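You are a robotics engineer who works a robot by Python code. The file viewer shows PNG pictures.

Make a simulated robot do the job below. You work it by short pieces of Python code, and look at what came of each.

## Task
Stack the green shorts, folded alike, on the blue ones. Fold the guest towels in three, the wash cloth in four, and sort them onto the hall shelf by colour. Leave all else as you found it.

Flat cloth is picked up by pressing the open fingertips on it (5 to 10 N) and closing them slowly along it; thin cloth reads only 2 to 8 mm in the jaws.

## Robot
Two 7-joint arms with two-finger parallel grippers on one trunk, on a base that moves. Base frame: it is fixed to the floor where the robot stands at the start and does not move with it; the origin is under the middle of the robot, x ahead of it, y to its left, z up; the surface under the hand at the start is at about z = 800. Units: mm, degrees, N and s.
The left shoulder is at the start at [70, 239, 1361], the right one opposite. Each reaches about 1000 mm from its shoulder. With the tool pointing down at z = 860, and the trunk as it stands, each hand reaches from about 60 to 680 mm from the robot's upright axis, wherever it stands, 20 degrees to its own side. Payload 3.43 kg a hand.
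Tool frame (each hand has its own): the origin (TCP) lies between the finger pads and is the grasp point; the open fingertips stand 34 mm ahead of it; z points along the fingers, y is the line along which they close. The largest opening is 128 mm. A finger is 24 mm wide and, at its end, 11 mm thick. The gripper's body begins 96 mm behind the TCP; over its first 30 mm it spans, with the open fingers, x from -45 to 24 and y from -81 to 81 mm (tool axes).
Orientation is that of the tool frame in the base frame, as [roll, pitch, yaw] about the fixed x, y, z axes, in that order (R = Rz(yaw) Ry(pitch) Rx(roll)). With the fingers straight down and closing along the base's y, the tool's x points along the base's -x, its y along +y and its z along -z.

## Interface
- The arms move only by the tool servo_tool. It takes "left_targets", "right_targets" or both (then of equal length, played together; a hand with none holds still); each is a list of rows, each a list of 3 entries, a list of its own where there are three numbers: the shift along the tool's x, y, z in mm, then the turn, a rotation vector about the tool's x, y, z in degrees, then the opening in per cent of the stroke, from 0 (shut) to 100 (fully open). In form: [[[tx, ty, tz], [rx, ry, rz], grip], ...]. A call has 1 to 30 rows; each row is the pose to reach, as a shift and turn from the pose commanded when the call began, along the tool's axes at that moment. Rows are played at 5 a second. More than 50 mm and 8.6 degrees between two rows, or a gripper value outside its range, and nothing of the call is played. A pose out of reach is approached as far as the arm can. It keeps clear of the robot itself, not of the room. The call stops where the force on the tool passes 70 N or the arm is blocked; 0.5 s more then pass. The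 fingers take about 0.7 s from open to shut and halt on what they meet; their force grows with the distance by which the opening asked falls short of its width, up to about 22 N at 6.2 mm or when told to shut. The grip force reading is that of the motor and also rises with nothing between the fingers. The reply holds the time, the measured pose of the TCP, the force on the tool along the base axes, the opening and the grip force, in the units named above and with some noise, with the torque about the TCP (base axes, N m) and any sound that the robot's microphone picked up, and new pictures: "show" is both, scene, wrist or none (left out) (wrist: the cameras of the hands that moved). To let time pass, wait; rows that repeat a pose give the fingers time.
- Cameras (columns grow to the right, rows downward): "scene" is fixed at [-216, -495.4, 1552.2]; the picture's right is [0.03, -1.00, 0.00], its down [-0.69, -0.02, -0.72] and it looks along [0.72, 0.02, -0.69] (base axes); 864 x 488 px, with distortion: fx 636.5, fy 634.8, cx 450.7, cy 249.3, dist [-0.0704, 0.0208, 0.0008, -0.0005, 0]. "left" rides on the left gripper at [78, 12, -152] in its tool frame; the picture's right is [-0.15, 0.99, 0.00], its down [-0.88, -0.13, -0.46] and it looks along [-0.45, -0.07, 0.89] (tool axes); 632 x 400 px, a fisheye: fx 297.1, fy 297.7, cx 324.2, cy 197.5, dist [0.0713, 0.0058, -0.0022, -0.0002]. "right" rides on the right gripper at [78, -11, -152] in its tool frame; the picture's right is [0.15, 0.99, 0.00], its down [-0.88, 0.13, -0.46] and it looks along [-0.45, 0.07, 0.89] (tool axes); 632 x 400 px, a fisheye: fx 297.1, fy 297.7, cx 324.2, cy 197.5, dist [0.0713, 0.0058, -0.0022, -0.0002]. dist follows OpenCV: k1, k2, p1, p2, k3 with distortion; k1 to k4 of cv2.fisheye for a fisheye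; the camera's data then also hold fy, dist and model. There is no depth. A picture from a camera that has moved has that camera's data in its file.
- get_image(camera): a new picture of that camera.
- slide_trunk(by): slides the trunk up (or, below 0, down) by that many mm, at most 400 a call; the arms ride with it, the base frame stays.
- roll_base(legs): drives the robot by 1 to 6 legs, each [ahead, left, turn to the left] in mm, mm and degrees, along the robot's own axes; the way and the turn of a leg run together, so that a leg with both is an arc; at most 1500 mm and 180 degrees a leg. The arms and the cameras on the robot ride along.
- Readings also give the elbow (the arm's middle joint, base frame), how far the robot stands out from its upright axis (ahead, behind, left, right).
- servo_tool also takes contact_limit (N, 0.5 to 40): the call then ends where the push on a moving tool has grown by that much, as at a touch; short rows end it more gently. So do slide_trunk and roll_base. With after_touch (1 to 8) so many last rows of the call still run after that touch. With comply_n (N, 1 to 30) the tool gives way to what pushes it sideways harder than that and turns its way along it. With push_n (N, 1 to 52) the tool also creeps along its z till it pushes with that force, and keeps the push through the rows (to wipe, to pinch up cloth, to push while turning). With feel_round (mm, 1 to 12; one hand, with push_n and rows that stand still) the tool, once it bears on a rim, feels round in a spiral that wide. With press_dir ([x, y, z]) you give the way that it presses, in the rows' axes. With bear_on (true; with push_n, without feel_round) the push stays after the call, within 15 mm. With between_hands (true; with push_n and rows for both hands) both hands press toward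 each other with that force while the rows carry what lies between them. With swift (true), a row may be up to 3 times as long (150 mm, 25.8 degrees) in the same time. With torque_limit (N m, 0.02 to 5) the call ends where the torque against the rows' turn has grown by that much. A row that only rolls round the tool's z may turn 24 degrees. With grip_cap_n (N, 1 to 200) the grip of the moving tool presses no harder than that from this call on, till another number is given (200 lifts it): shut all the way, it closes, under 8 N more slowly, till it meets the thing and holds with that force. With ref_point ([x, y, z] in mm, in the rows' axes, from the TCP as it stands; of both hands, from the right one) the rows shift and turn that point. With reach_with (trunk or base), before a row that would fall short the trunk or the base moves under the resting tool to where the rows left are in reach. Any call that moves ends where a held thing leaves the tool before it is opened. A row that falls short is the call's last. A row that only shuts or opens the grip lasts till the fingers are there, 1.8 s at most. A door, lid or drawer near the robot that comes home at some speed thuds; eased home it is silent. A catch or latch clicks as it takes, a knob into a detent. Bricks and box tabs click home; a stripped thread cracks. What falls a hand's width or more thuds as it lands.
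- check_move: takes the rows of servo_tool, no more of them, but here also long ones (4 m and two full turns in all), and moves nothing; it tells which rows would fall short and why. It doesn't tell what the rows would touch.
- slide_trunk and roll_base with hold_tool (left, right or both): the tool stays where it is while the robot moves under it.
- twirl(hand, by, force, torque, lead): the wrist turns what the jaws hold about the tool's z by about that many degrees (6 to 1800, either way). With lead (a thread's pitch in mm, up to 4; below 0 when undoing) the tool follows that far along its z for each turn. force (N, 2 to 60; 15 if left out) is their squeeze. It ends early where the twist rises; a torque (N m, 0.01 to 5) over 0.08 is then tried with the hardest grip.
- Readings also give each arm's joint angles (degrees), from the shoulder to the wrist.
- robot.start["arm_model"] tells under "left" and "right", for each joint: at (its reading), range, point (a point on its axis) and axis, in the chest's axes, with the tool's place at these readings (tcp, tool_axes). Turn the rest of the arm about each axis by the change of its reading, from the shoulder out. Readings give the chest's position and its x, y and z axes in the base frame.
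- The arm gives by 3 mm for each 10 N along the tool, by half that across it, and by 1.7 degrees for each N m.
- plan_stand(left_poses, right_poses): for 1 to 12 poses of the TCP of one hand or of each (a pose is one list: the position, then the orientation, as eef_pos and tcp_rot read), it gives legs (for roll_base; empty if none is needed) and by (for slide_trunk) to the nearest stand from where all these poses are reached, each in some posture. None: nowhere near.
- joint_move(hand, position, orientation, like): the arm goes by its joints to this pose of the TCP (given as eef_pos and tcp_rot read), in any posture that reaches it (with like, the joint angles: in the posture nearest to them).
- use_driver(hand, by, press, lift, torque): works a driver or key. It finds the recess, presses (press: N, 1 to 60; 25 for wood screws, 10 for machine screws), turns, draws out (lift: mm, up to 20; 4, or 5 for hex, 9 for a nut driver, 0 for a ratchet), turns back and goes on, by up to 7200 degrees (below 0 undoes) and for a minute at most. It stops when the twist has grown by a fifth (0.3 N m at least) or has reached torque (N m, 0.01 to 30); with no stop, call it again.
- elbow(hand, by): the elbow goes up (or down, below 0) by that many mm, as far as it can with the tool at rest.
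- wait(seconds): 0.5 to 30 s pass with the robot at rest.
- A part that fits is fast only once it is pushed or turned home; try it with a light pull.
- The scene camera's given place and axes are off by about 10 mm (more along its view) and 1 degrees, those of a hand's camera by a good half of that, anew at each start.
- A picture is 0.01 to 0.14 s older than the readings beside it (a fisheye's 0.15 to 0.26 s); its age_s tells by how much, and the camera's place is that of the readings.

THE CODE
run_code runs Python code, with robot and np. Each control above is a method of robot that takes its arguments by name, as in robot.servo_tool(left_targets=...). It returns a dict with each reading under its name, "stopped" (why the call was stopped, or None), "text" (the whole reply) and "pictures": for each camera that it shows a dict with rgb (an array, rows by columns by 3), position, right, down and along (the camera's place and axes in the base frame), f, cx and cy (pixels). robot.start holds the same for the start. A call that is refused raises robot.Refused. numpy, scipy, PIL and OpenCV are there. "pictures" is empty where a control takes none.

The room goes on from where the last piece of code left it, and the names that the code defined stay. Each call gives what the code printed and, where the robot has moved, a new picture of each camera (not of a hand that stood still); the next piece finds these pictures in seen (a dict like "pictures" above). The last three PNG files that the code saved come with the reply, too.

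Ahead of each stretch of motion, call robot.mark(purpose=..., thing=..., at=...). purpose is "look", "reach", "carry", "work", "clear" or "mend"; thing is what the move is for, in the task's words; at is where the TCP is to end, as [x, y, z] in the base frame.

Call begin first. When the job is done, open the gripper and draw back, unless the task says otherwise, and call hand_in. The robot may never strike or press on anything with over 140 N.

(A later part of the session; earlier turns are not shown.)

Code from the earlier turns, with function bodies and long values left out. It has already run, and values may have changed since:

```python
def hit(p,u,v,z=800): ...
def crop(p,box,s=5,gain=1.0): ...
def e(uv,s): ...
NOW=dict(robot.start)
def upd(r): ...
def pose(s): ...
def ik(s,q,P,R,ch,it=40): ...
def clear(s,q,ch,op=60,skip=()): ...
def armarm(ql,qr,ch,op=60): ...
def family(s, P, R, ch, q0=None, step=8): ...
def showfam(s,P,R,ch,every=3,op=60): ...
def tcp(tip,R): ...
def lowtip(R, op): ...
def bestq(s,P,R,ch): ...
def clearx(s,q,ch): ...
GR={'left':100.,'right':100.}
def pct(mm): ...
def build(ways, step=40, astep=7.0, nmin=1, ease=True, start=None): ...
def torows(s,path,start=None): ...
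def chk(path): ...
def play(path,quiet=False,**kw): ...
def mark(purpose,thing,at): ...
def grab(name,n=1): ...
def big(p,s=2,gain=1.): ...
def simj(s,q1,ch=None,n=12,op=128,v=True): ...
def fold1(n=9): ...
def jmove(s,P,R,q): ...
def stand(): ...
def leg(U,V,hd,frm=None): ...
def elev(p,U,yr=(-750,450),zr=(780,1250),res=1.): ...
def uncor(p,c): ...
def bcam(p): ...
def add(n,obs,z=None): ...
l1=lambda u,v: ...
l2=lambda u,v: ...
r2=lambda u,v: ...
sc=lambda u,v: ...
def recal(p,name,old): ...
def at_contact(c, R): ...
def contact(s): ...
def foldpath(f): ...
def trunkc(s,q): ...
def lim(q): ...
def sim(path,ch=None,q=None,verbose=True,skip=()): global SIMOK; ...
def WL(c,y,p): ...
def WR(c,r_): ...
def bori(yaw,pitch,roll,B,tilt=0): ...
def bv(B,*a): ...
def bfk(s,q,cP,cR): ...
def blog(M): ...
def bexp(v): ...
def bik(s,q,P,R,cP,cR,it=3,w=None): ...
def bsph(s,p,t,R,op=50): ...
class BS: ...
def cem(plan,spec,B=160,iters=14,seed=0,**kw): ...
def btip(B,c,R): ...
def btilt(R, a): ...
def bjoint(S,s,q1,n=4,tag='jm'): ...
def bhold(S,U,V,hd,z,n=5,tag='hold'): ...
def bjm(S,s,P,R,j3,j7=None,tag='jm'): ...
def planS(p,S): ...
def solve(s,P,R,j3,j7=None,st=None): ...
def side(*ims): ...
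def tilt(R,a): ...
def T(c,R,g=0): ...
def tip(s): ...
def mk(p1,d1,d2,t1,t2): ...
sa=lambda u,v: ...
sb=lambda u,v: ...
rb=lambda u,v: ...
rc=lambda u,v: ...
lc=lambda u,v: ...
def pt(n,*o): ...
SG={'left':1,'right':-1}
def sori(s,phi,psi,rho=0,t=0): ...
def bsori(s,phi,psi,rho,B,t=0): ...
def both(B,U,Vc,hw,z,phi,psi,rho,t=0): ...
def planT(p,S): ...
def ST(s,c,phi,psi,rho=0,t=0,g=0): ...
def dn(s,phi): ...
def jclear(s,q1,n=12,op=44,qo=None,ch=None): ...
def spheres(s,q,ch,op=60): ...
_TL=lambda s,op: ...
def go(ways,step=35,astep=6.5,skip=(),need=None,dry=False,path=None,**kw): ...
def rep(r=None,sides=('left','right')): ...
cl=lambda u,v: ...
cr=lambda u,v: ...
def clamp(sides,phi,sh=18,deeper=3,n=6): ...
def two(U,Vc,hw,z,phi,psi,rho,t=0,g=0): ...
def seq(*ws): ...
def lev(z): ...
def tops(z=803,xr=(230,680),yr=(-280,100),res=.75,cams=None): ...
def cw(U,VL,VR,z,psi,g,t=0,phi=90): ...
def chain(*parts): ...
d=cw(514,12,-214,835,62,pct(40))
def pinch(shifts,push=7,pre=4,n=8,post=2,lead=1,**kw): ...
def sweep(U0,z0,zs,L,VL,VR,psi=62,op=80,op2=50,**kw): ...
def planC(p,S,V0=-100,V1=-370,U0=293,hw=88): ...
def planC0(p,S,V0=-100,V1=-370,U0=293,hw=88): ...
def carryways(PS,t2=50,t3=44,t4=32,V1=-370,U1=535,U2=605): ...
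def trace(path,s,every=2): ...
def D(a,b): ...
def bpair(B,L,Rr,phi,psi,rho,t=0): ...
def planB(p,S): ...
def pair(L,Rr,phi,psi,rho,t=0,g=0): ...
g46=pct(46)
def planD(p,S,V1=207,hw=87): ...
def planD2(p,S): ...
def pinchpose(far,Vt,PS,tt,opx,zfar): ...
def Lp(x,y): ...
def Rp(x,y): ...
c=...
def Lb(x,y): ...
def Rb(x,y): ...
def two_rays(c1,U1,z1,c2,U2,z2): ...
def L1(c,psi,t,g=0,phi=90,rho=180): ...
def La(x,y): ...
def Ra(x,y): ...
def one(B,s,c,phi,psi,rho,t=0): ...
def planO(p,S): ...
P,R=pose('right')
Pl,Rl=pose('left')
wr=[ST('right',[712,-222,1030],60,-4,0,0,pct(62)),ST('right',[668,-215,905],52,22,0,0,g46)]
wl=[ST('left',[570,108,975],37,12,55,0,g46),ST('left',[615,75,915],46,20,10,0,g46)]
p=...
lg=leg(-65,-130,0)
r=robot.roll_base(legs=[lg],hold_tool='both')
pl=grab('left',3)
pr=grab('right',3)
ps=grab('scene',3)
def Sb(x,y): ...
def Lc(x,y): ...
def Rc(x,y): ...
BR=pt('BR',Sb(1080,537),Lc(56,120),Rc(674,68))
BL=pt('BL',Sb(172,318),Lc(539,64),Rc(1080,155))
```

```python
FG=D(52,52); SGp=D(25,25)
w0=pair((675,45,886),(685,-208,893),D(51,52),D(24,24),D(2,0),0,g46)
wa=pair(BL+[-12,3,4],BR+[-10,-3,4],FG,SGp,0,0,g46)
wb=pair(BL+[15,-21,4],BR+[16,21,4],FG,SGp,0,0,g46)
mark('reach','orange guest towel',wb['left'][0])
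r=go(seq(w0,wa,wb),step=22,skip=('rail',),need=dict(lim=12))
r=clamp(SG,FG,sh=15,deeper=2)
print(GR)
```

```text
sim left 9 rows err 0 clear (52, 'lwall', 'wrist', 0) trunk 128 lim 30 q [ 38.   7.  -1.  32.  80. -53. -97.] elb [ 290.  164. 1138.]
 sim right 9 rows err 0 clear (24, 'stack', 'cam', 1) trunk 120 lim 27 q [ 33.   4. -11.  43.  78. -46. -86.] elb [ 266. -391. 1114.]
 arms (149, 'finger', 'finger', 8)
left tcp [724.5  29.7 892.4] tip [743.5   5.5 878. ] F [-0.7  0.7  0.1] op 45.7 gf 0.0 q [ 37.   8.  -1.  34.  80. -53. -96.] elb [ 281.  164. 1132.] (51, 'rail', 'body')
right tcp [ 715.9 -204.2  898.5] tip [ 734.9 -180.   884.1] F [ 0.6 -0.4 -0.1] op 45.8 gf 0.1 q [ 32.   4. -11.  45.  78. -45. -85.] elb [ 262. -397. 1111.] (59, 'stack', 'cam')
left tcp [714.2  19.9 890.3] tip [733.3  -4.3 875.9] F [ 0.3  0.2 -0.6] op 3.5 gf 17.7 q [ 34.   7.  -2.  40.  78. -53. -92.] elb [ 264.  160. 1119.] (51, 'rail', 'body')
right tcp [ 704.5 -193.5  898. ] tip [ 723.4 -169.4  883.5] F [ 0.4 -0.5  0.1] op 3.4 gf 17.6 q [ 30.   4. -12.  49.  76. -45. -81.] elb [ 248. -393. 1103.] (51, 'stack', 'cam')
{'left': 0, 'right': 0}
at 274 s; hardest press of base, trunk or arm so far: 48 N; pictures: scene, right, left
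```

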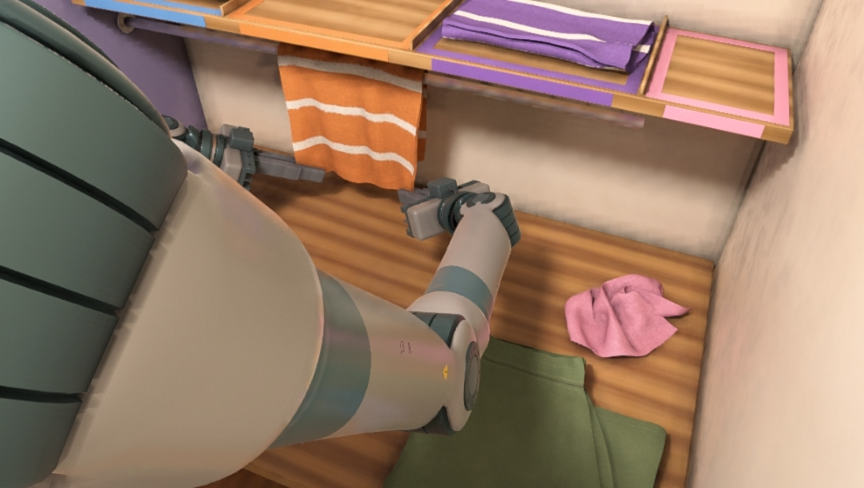

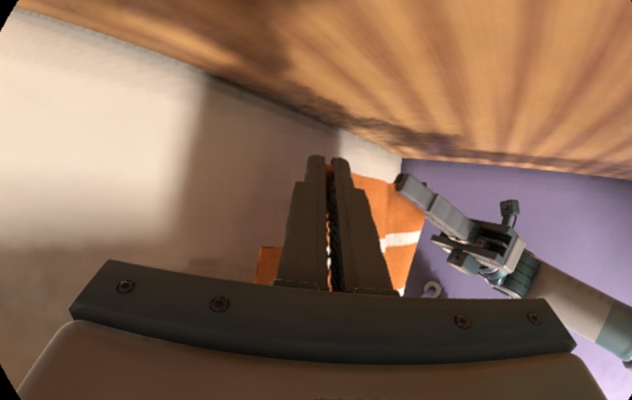

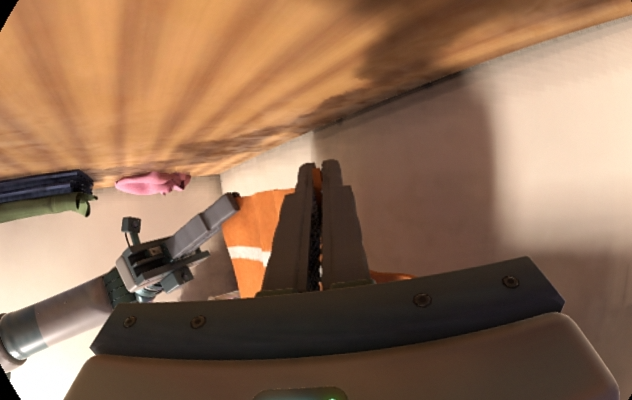

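```python
hw=89; Vc=-95
ws=[two(660,-88,87,945,54,22,12),two(530,-92,hw,1040,58,14,42),two(365,-100,hw,1110,62,8,80),two(470,-100,hw,1190,64,12,120),two(605,Vc,hw,1240,64,20,172)]
p=build(seq(*ws),step=40,astep=7.5)
mark('carry','orange guest towel',ws[-1]['left'][0])
r=go(None,path=p,skip=('rail',),need=dict(lim=11,clear=20))
pl=grab('left',2); pr=grab('right',2); ps=grab('scene',2)
```

```text
sim left 25 rows err 0 clear (43, 'casing', 'elbow', 17) trunk 98 lim 14 q [ 30.  13.   4. 106.  71. -88. 134.] elb [ 240.  211. 1109.]
 sim right 25 rows err 0 clear (45, 'stack', 'cam', 0) trunk 85 lim 12 q [ 30.   4.   4. 108.  62. -91. 134.] elb [ 247. -396. 1102.]
 arms (131, 'finger', 'finger', 0)
left tcp [ 590.    20.  1251.3] tip [ 603.8   -8.9 1239.9] F [-0.5 -6.  -0.4] op 3.5 gf 17.5 q [ 30.  15.   3. 107.  73. -87. 134.] elb [ 232.  219. 1109.] (55, 'shelf', 'finger')
right tcp [ 587.7 -209.2 1252. ] tip [ 601.6 -180.4 1240.5] F [ 0.1  5.7 -0.3] op 3.2 gf 17.3 q [ 30.   2.   4. 110.  61. -92. 134.] elb [ 244. -389. 1100.] (55, 'shelf', 'finger')
at 280 s; hardest press of base, trunk or arm so far: 48 N; pictures: scene, right, left
```

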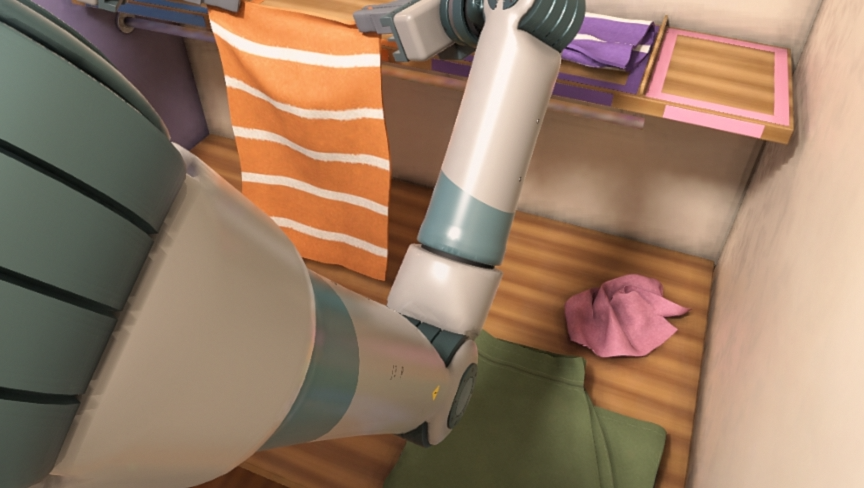

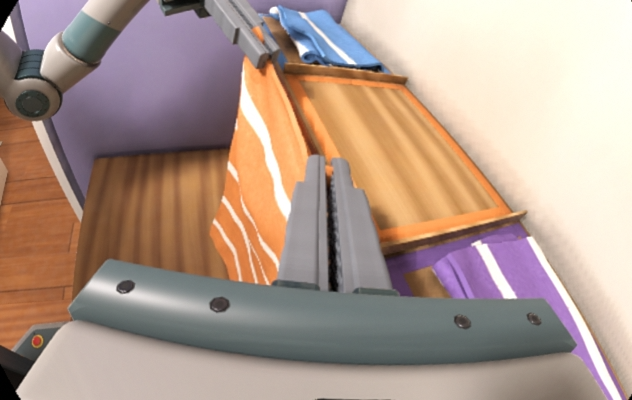

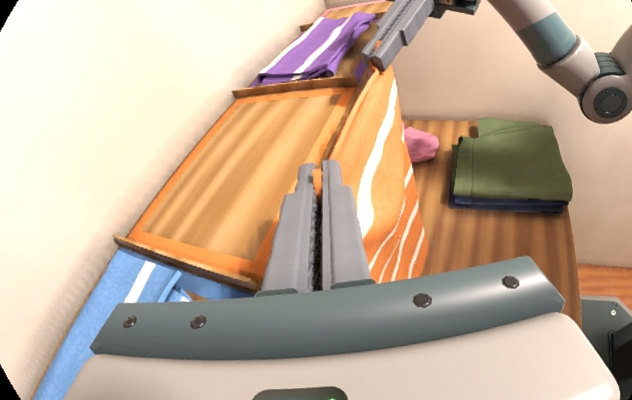

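```python
hw=86; Vc=-92
lay=[two(555,Vc,hw,1208,66,21,174),two(485,Vc,hw,1178,68,22,176),two(405,Vc,hw,1108,72,24,178),two(330,Vc,hw,1018,76,26,180),two(280,Vc,hw,948,80,30,182)]
mark('work','orange guest towel',lay[-1]['left'][0])
r=go(seq(*lay),step=30,need=dict(lim=11))
pl=grab('left',2); pr=grab('right',2); ps=grab('scene',2)
tops(803,(230,700),(-280,100),.8)
```

```text
sim left 16 rows err 0 clear (34, 'casing', 'elbow', 6) trunk 110 lim 19 q [-19.  15.   6. 119.  75. -85. 107.] elb [ -97.  225. 1051.]
 sim right 16 rows err 0 clear (53, 'shelf', 'finger', 0) trunk 61 lim 16 q [-18.   4.   3. 121.  64. -88. 108.] elb [ -96. -404. 1038.]
 arms (150, 'finger', 'finger', 0)
left tcp [271.4  19.2 968.3] tip [276.7  -9.7 951.2] F [-0.5 -6.7 -0.3] op 3.5 gf 18.2 q [-19.  14.   7. 119.  74. -86. 107.] elb [-103.  213. 1051.] (67, 'lwall', 'elbow')
right tcp [ 278.4 -208.3  964.7] tip [ 283.6 -179.2  947.8] F [-1.   6.1 -0.1] op 3.2 gf 16.9 q [-18.   4.   3. 121.  64. -88. 109.] elb [ -95. -408. 1038.] (125, 'stack', 'body')
at 285 s; hardest press of base, trunk or arm so far: 48 N; pictures: scene, right, left, a.png
```

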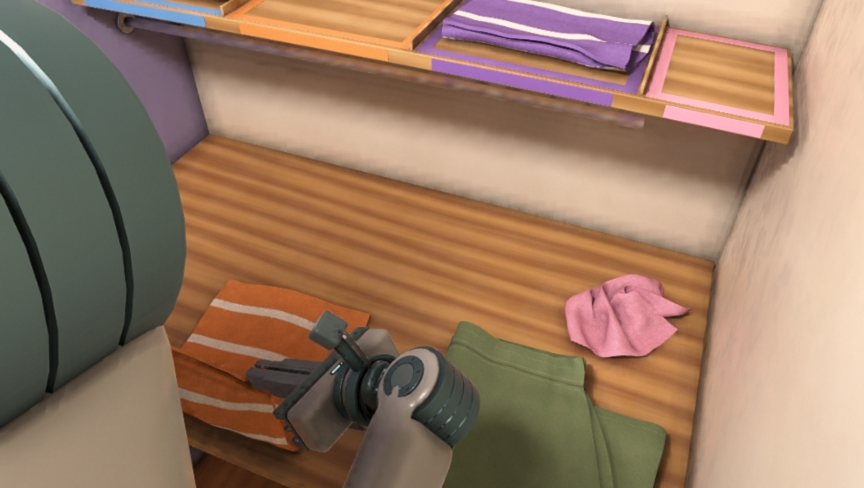

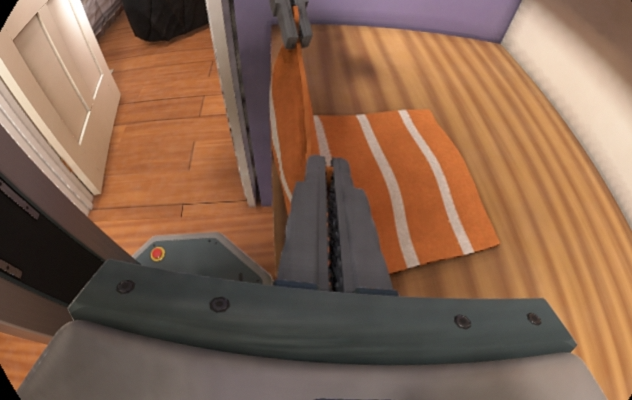

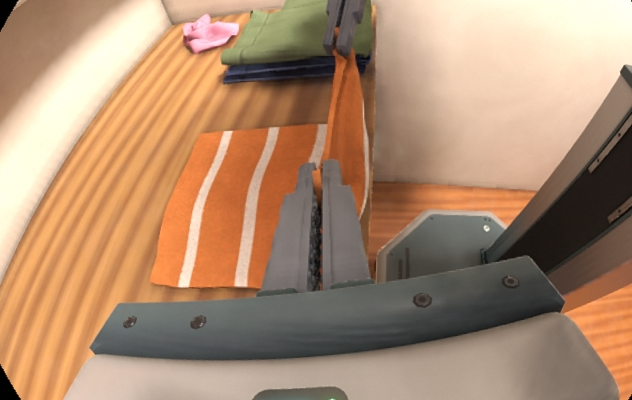

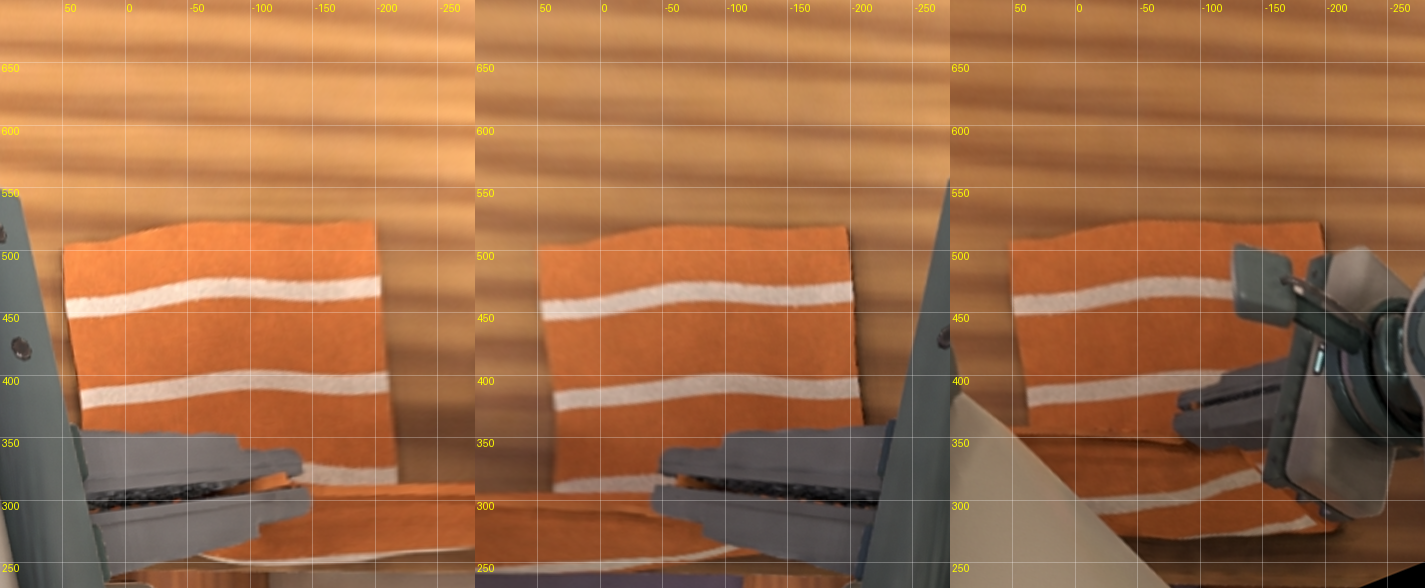

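```python
Vc=-89; hw=83.5
f=[two(D(294,304),-91,hw,918,84,35,188),two(D(327,338),Vc,hw,870,89,41,196),two(D(346,359),Vc,hw,823,D(89,95),44,200)]
mark('work','orange guest towel',f[-1]['left'][0])
r=go(seq(*f),step=22)
rel=[two(D(354,367),Vc,hw,825,D(89,95),44,200,g=pct(24))]
up=[two(D(364,380),Vc,hw+36,852,D(89,95),47,196,g=pct(30)),two(D(425,442),-80,hw+24,862,90,58,184,g=pct(38)),cw(D(490,504),27,-177,826,62,pct(38),t=-3)]
mark('clear','orange guest towel',up[0]['left'][0])
r=go(None,path=chain((seq(*rel),dict(step=4,ease=False)),(seq(*up),dict(step=22))))
pl=grab('left',2); pr=grab('right',2); ps=grab('scene',2)
tops(803,(200,590),(-260,90),.55,cams=(pl,pr))
```

```text
sim left 8 rows err 0 clear (65, 'lwall', 'elbow', 1) trunk 107 lim 25 q [ -4.  13.  -3.  96.  58. -87. 114.] elb [   6.  206. 1035.]
 sim right 8 rows err 0 clear (37, 'stack', 'body', 7) trunk 65 lim 23 q [  1.   5.  -6.  92.  51. -91. 112.] elb [  40. -399. 1029.]
 arms (151, 'finger', 'finger', 6)
left tcp [345.1  18.5 845.4] tip [345.5  -6.2 822. ] F [ 1.  -7.9  0.7] op 3.7 gf 17.6 q [ -4.  14.  -3.  96.  60. -87. 114.] elb [   5.  206. 1036.] (68, 'casing', 'elbow')
right tcp [ 360.9 -194.9  846.6] tip [ 358.8 -170.4  823. ] F [-0.4  7.2 -0.6] op 2.9 gf 16.8 q [  0.   4.  -6.  93.  50. -91. 113.] elb [  37. -399. 1027.] (42, 'stack', 'body')
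 sim left 13 rows err 0 clear (29, 'casing', 'elbow', 6) trunk 110 lim 22 q [ 20.  15. -17.  79.  47. -90. 105.] elb [ 171.  211. 1073.]
 sim right 13 rows err 0 clear (38, 'stack', 'body', 0) trunk 75 lim 20 q [ 22.   3. -17.  75.  37. -90. 108.] elb [ 190. -381. 1070.]
 arms (149, 'finger', 'finger', 0)
left tcp [497.   38.2 860.5] tip [495.4  22.5 830.4] F [-0.5  0.7 -0.1] op 37.8 gf 0.0 q [ 20.  15. -17.  79.  47. -91. 105.] elb [ 175.  213. 1072.] (52, 'casing', 'elbow')
right tcp [ 507.3 -187.   861. ] tip [ 505.7 -171.3  830.9] F [-0.1 -0.6  0. ] op 38.1 gf 0.2 q [ 21.   3. -17.  77.  36. -91. 108.] elb [ 185. -387. 1062.] (93, 'shelf', 'wrist')
at 290 s; hardest press of base, trunk or arm so far: 48 N; pictures: scene, right, left, a.png
```

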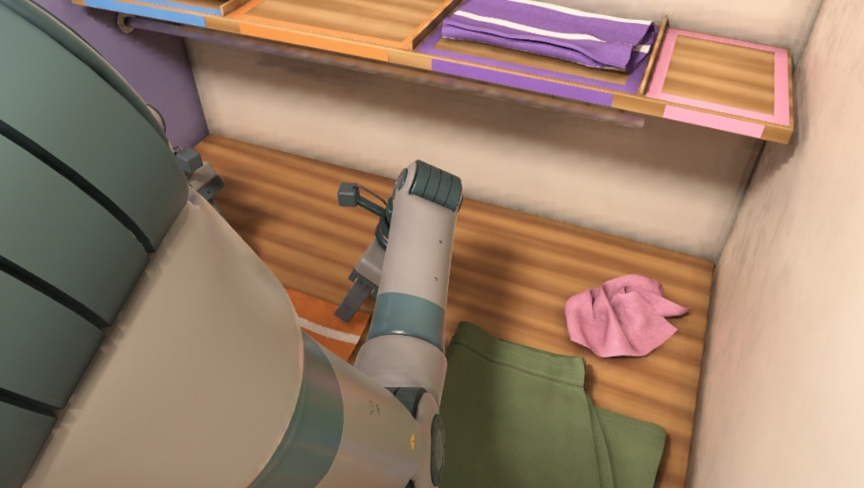

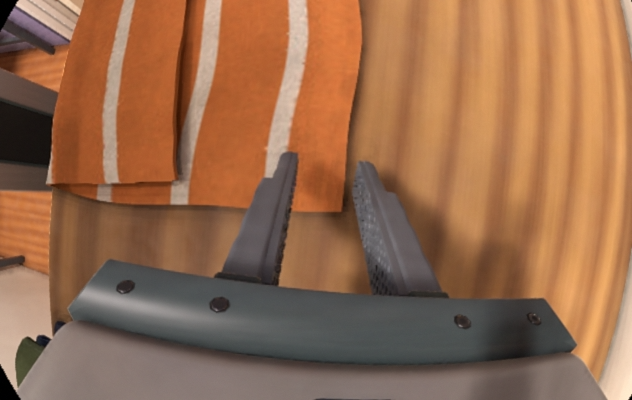

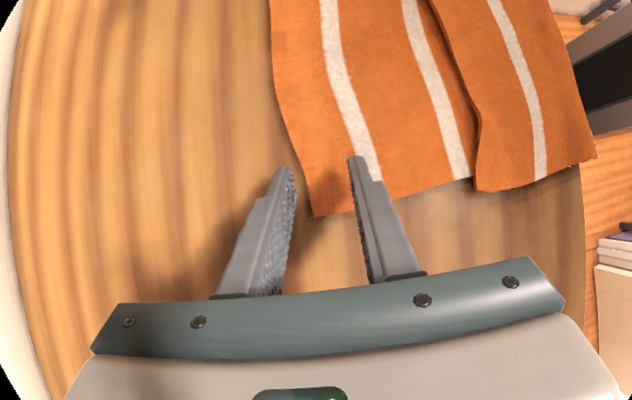

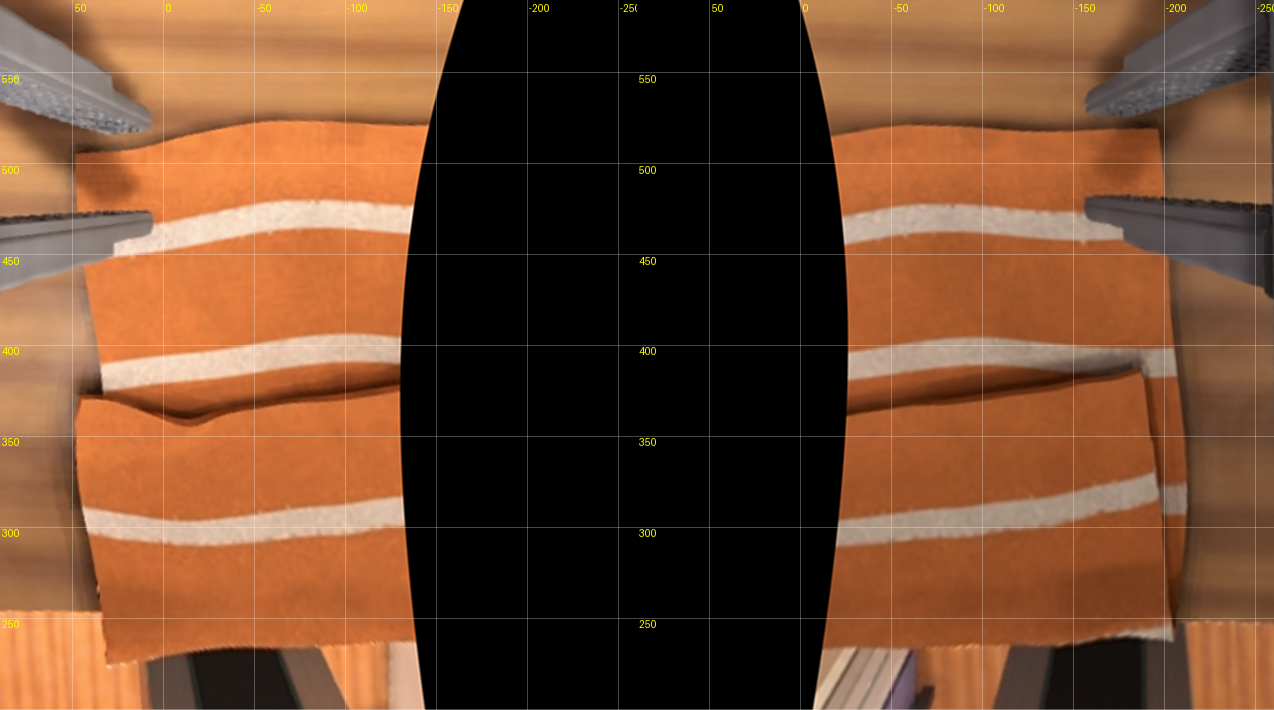

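```python
w=cw(D(492,504),27,-175,804,62,pct(38),t=-3)
mark('reach','orange guest towel',w['left'][0])
r=go(seq(w),step=10,need=dict(clear=-10))
mark('work','orange guest towel',w['left'][0]+[-17,0,0])
r=pinch({s:[-17,0,0.6] for s in SG},push=6,n=7,pre=3,post=3)
print(NOW['left_opening'],NOW['right_opening'])
if min(NOW['left_opening'],NOW['right_opening'])>2.5:
    tl,tr=tip('left'),tip('right'); hw2=(tl[1]-tr[1])/2; print(tl,tr,hw2)
    w=two(D(tl[0]+46,tr[0]+33),-88,hw2+.5,822,90,62,180,0)
    r=go(seq(w),step=14,need=dict(clear=0))
pl=grab('left',2); pr=grab('right',2)
tops(803,(200,590),(-260,90),.55,cams=(pl,pr))
```

```text
sim left 4 rows err 0 clear (56, 'casing', 'elbow', 0) trunk 138 lim 25 q [ 20.  14. -17.  76.  47. -88. 103.] elb [ 173.  207. 1070.]
 sim right 4 rows err 0 clear (82, 'stack', 'body', 3) trunk 99 lim 25 q [ 22.   2. -17.  72.  36. -87. 106.] elb [ 190. -377. 1067.]
 arms (162, 'cam', 'cam', 3)
left tcp [492.9  31.8 838.7] tip [491.2  15.9 808.7] F [-0.8 -0.6  0.7] op 37.8 gf 0.1 q [ 19.  14. -17.  77.  47. -88. 103.] elb [ 169.  205. 1069.] (59, 'casing', 'elbow')
right tcp [ 504.1 -180.1  841.4] tip [ 502.5 -164.1  811.5] F [0.  0.5 0.5] op 38.1 gf 0.1 q [ 21.   2. -17.  74.  36. -88. 107.] elb [ 183. -380. 1065.] (85, 'stack', 'body')
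left tcp [476.9  31.4 837.8] tip [475.3  15.4 807.8] F [ 1.6 -0.5  6.3] op 6.4 gf 5.7 q [ 17.  15. -17.  79.  47. -88. 104.] elb [ 153.  210. 1066.] (57, 'casing', 'elbow')
right tcp [ 488.6 -178.4  838.1] tip [ 487.3 -162.4  808.1] F [1.6 0.2 6.3] op 4.4 gf 22.5 q [ 19.   3. -17.  77.  35. -88. 108.] elb [ 168. -378. 1061.] (84, 'stack', 'body')
6.4 4.4
[475.29619422  15.41135151 807.8357756 ] [ 487.32923769 -162.38883854  808.14878998] 88.90009502117192
 sim left 5 rows err 0 clear (61, 'casing', 'elbow', 0) trunk 136 lim 27 q [ 22.  13. -18.  74.  45. -86. 103.] elb [ 190.  194. 1077.]
 sim right 5 rows err 0 clear (82, 'stack', 'body', 0) trunk 96 lim 26 q [ 22.   3. -16.  73.  36. -86. 105.] elb [ 192. -385. 1070.]
 arms (159, 'cam', 'cam', 0)
left tcp [520.6  17.4 849.2] tip [520.4   1.5 819.2] F [-0.8 -0.7 -0.3] op 5.6 gf 4.4 q [ 22.  13. -18.  75.  45. -86. 103.] elb [ 184.  193. 1074.] (72, 'casing', 'elbow')
right tcp [ 518.1 -194.6  849.3] tip [ 517.9 -178.7  819.2] F [-0.1 -0.7 -0.5] op 4.2 gf 21.9 q [ 22.   3. -16.  74.  36. -87. 105.] elb [ 188. -386. 1064.] (89, 'stack', 'body')
at 296 s; hardest press of base, trunk or arm so far: 48 N; pictures: scene, right, left, a.png
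```

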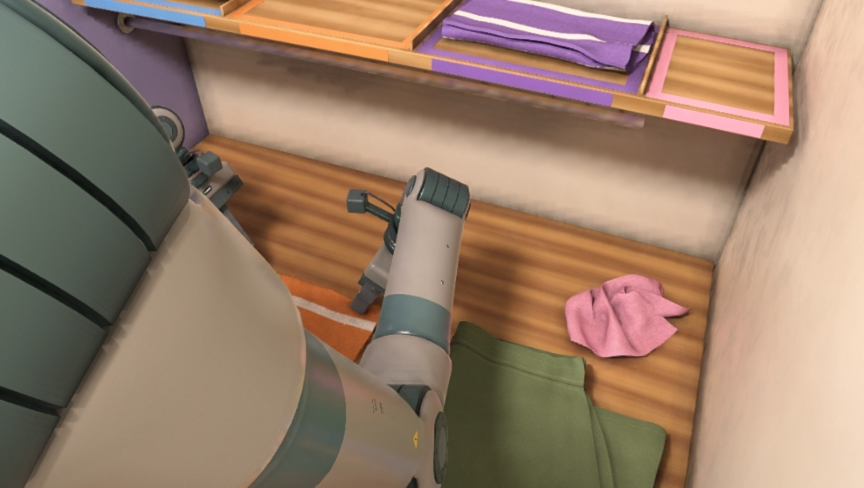

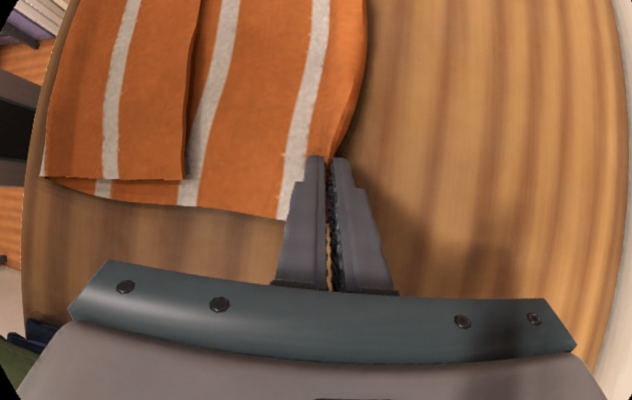

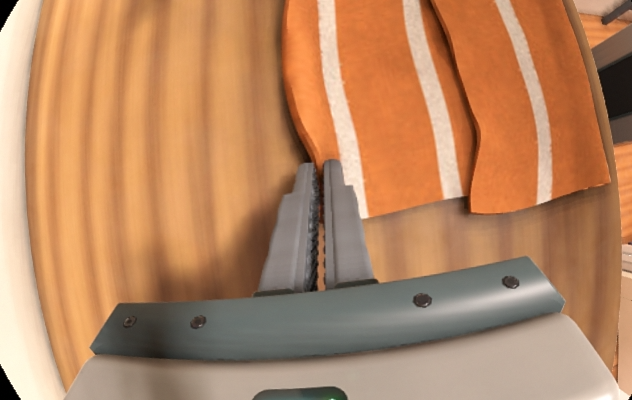

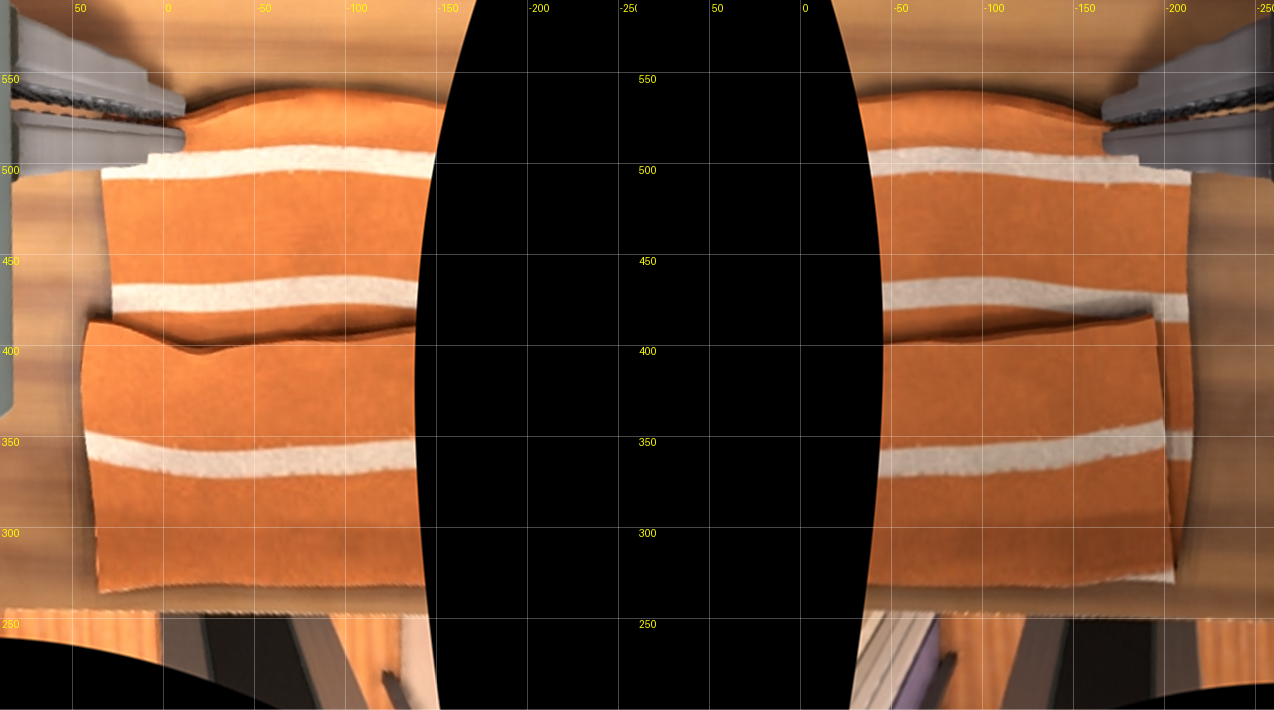

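```python
Vc=-86; hw2=89.5
arc=[(503,860,6),(466,897,15),(414,908,24),(362,891,32),(327,857,38),(313,830,40)]
ws=[two(U,Vc,hw2,z,90,62,180,t) for U,z,t in arc]
mark('work','orange guest towel',ws[-1]['left'][0])
r=go(seq(*ws),step=24)
pl=grab('left',2); pr=grab('right',2)
tops(812,(200,480),(-260,90),.5,cams=(pl,pr))
```

```text
sim left 14 rows err 0 clear (30, 'casing', 'elbow', 5) trunk 122 lim 21 q [-27.  20. -15. 116.  30. -40.  91.] elb [-151.  249. 1077.]
 sim right 14 rows err 0 clear (69, 'stack', 'body', 13) trunk 69 lim 22 q [-25.  12. -22. 115.  17. -42.  98.] elb [-144. -445. 1059.]
 arms (159, 'cam', 'cam', 1)
left tcp [292.2  21.  852.4] tip [311.6   5.1 829.5] F [-0.2  0.7  0.4] op 5.3 gf 3.7 q [-27.  20. -15. 116.  31. -40.  91.] elb [-153.  249. 1078.] (35, 'lwall', 'elbow')
right tcp [ 295.2 -191.5  852.5] tip [ 314.5 -175.4  829.6] F [-0.2 -0.2  0.8] op 4.1 gf 21.5 q [-24.  12. -22. 115.  17. -42.  97.] elb [-142. -445. 1055.] (70, 'stack', 'body')
at 300 s; hardest press of base, trunk or arm so far: 48 N; pictures: scene, right, left, a.png
```

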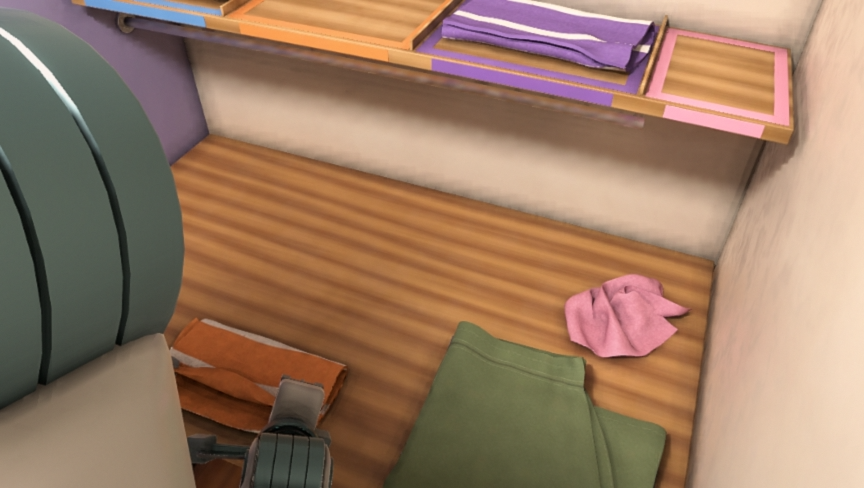

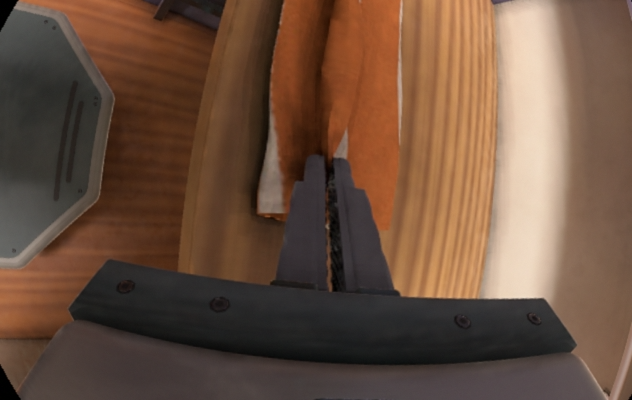

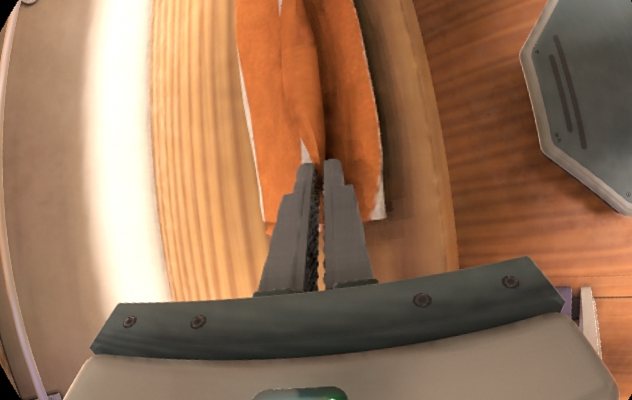

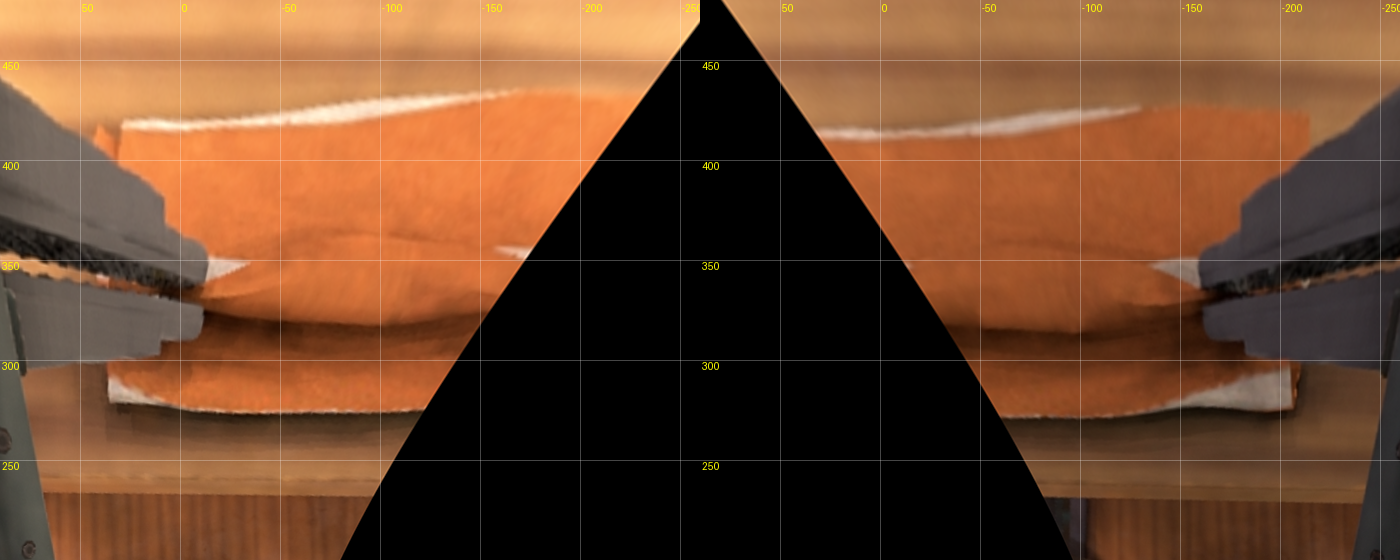

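```python
VL,VR=15,-186
a=cw(311,VL,VR,828,62,pct(34),t=20); b=cw(315,VL,VR,828,62,pct(80)); zs=D(814.5,816.5)
c=cw(315,VL,VR,zs,62,pct(80)); d=cw(315+40-60-27,VL,VR,zs,62,pct(54))
p=chain((seq(a,b),dict(step=10,astep=7)),(seq(c),dict(step=6,ease=False)),(seq(d),dict(step=12,ease=False)))
mark('work','orange guest towel',p['left'][-1][0])
r=go(None,path=p,need=dict(clear=0))
pl=grab('left',2); pr=grab('right',2)
tops(812,(200,480),(-260,90),.5,cams=(pl,pr))
```

```text
Traceback (most recent call last):
  File "code148", line 3, in <module>
    c=cw(315,VL,VR,zs,62,pct(80)); d=cw(315+40-60-27,VL,VR,zs,62,pct(54))
  File "code80", line 12, in cw
    R=sori(s,f(phi,s),f(psi,s),180,t); out[s]=(at_contact([f(U,s),V,z],R),R,g)
                                               ~~~~~~~~~~^^^^^^^^^^^^^^^^
  File "code27", line 6, in at_contact
    return np.asarray(c,float)-34*R[:,2]-12*sg*x
           ~~~~~~~~~~^^^^^^^^^
TypeError: float() argument must be a string or a real number, not 'dict'
at 300 s; hardest press of base, trunk or arm so far: 48 N; pictures: none, as the robot has not moved
```

```python
def cw(U,VL,VR,z,psi,g,t=0,phi=90):
    f=lambda a,s:a[s] if isinstance(a,dict) else a
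    out={}
    for s,V in(('left',VL),('right',VR)):
        R=sori(s,f(phi,s),f(psi,s),180,f(t,s)); out[s]=(at_contact([f(U,s),V,f(z,s)],R),R,f(g,s))
    return out
c=cw(315,VL,VR,zs,62,pct(80)); d=cw(315+40-60-27,VL,VR,zs,62,pct(54))
p=chain((seq(a,b),dict(step=10,astep=7)),(seq(c),dict(step=6,ease=False)),(seq(d),dict(step=12,ease=False)))
mark('work','orange guest towel',p['left'][-1][0])
r=go(None,path=p,need=dict(clear=0))
pl=grab('left',2); pr=grab('right',2)
tops(812,(200,480),(-260,90),.5,cams=(pl,pr))
```

```text
sim left 14 rows err 0 clear (39, 'lwall', 'elbow', 0) trunk 121 lim 25 q [-11.  20. -15. 114.  41. -87. 112.] elb [ -50.  246. 1048.]
 sim right 14 rows err 0 clear (72, 'stack', 'body', 0) trunk 75 lim 23 q [-10.   9. -19. 113.  31. -90. 114.] elb [ -46. -423. 1031.]
 arms (160, 'cam', 'cam', 3)
left tcp [267.5  18.9 849.8] tip [267.5   2.9 819.8] F [ 0.  -0.4  0.6] op 53.7 gf 0.1 q [-12.  20. -16. 114.  42. -86. 113.] elb [ -51.  247. 1051.] (36, 'lwall', 'elbow')
right tcp [ 269.2 -192.1  851.4] tip [ 269.3 -176.2  821.4] F [-0.3  1.9  0.2] op 54.3 gf 0.0 q [-11.   8. -19. 114.  30. -90. 114.] elb [ -47. -424. 1032.] (91, 'stack', 'body')
at 304 s; hardest press of base, trunk or arm so far: 48 N; pictures: scene, right, left, a.png
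```

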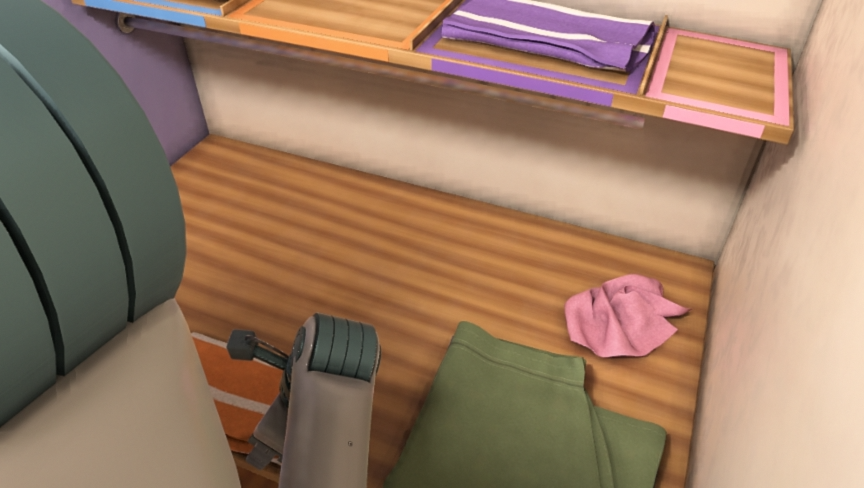

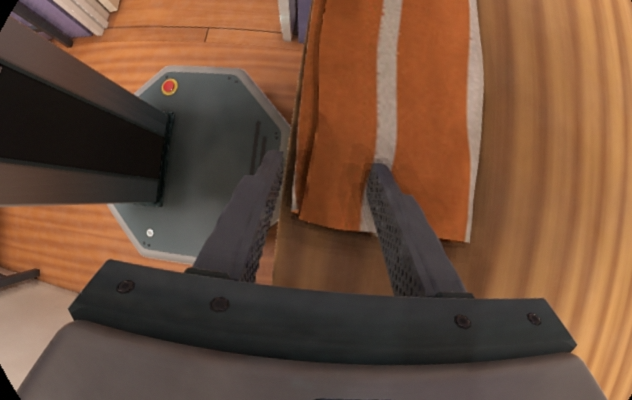

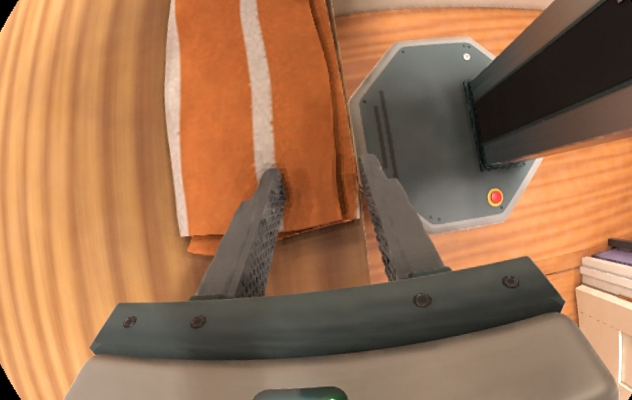

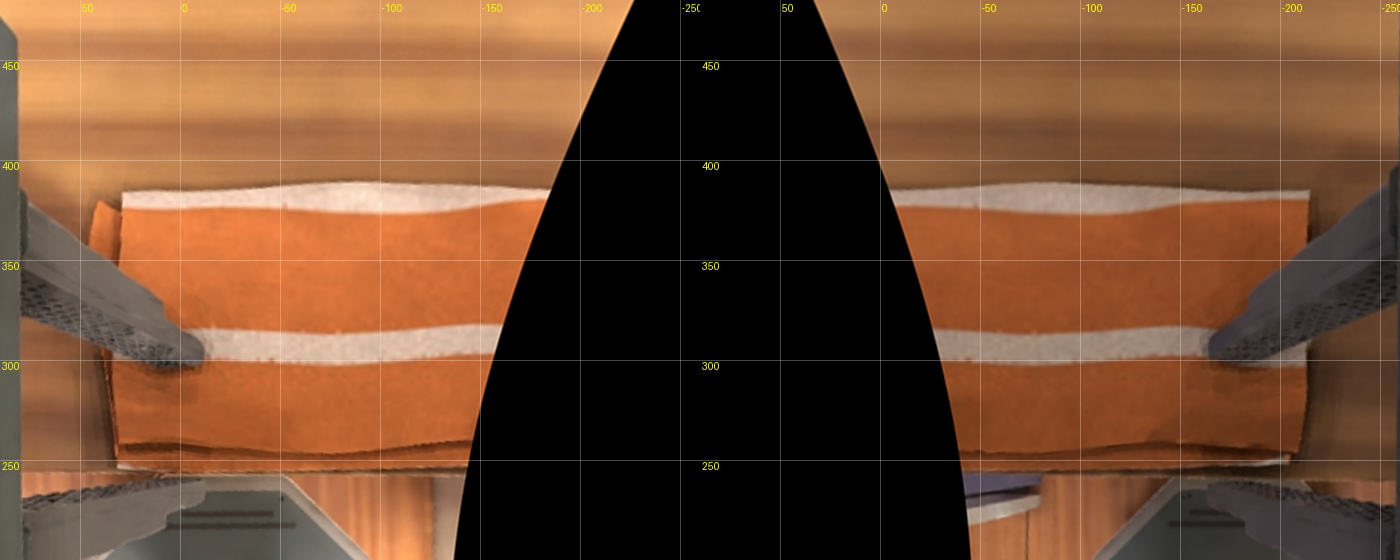

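```python
PS=D(62,62); tt=D(5,5); opx=D(54,54)
wb=pinchpose(D(292,292),D(3,-176),PS,tt,opx,814)
mark('reach','folded orange towel',wb['left'][0])
r=go(seq(wb),step=7,astep=3,need=dict(clear=0))
mark('work','folded orange towel',wb['left'][0]+[24,0,0])
r=pinch({s:[23,0,3] for s in SG},push=7,n=7,pre=3,post=3)
pl=grab('left',2); pr=grab('right',2)
side(crop(pl,(190,0,400,280),3,1.3),crop(pr,(270,0,480,280),3,1.3)).save('a.png')
```

```text
sim left 3 rows err 0 clear (35, 'lwall', 'elbow', 2) trunk 124 lim 28 q [-15.  20. -16. 116.  39. -81. 110.] elb [ -72.  251. 1054.]
 sim right 3 rows err 0 clear (84, 'stack', 'body', 2) trunk 77 lim 27 q [-14.   9. -20. 115.  28. -84. 111.] elb [ -69. -428. 1036.]
 arms (160, 'cam', 'cam', 0)
left tcp [263.   18.3 848.2] tip [265.6   2.3 818.3] F [ 0.1  0.4 -0.1] op 53.6 gf 0.0 q [-15.  21. -15. 116.  40. -81. 110.] elb [ -73.  248. 1057.] (34, 'lwall', 'elbow')
right tcp [ 261.9 -191.5  845.5] tip [ 264.3 -175.5  815.6] F [ 0.2 -0.6 -0.4] op 54.3 gf 0.5 q [-14.   9. -20. 115.  28. -84. 112.] elb [ -72. -430. 1034.] (86, 'stack', 'body')
left tcp [285.9  17.4 845.2] tip [288.5   1.4 815.3] F [-2.1 -1.2  6.5] op 8.6 gf 16.9 q [-12.  20. -16. 113.  40. -81. 109.] elb [ -49.  246. 1052.] (39, 'lwall', 'elbow')
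right tcp [ 282.2 -192.   843. ] tip [ 284.8 -176.   813.1] F [-1.4  2.3  6. ] op 8.9 gf 21.8 q [-11.   9. -20. 113.  29. -84. 111.] elb [ -48. -426. 1031.] (83, 'stack', 'body')
at 308 s; hardest press of base, trunk or arm so far: 48 N; pictures: scene, right, left, a.png
```

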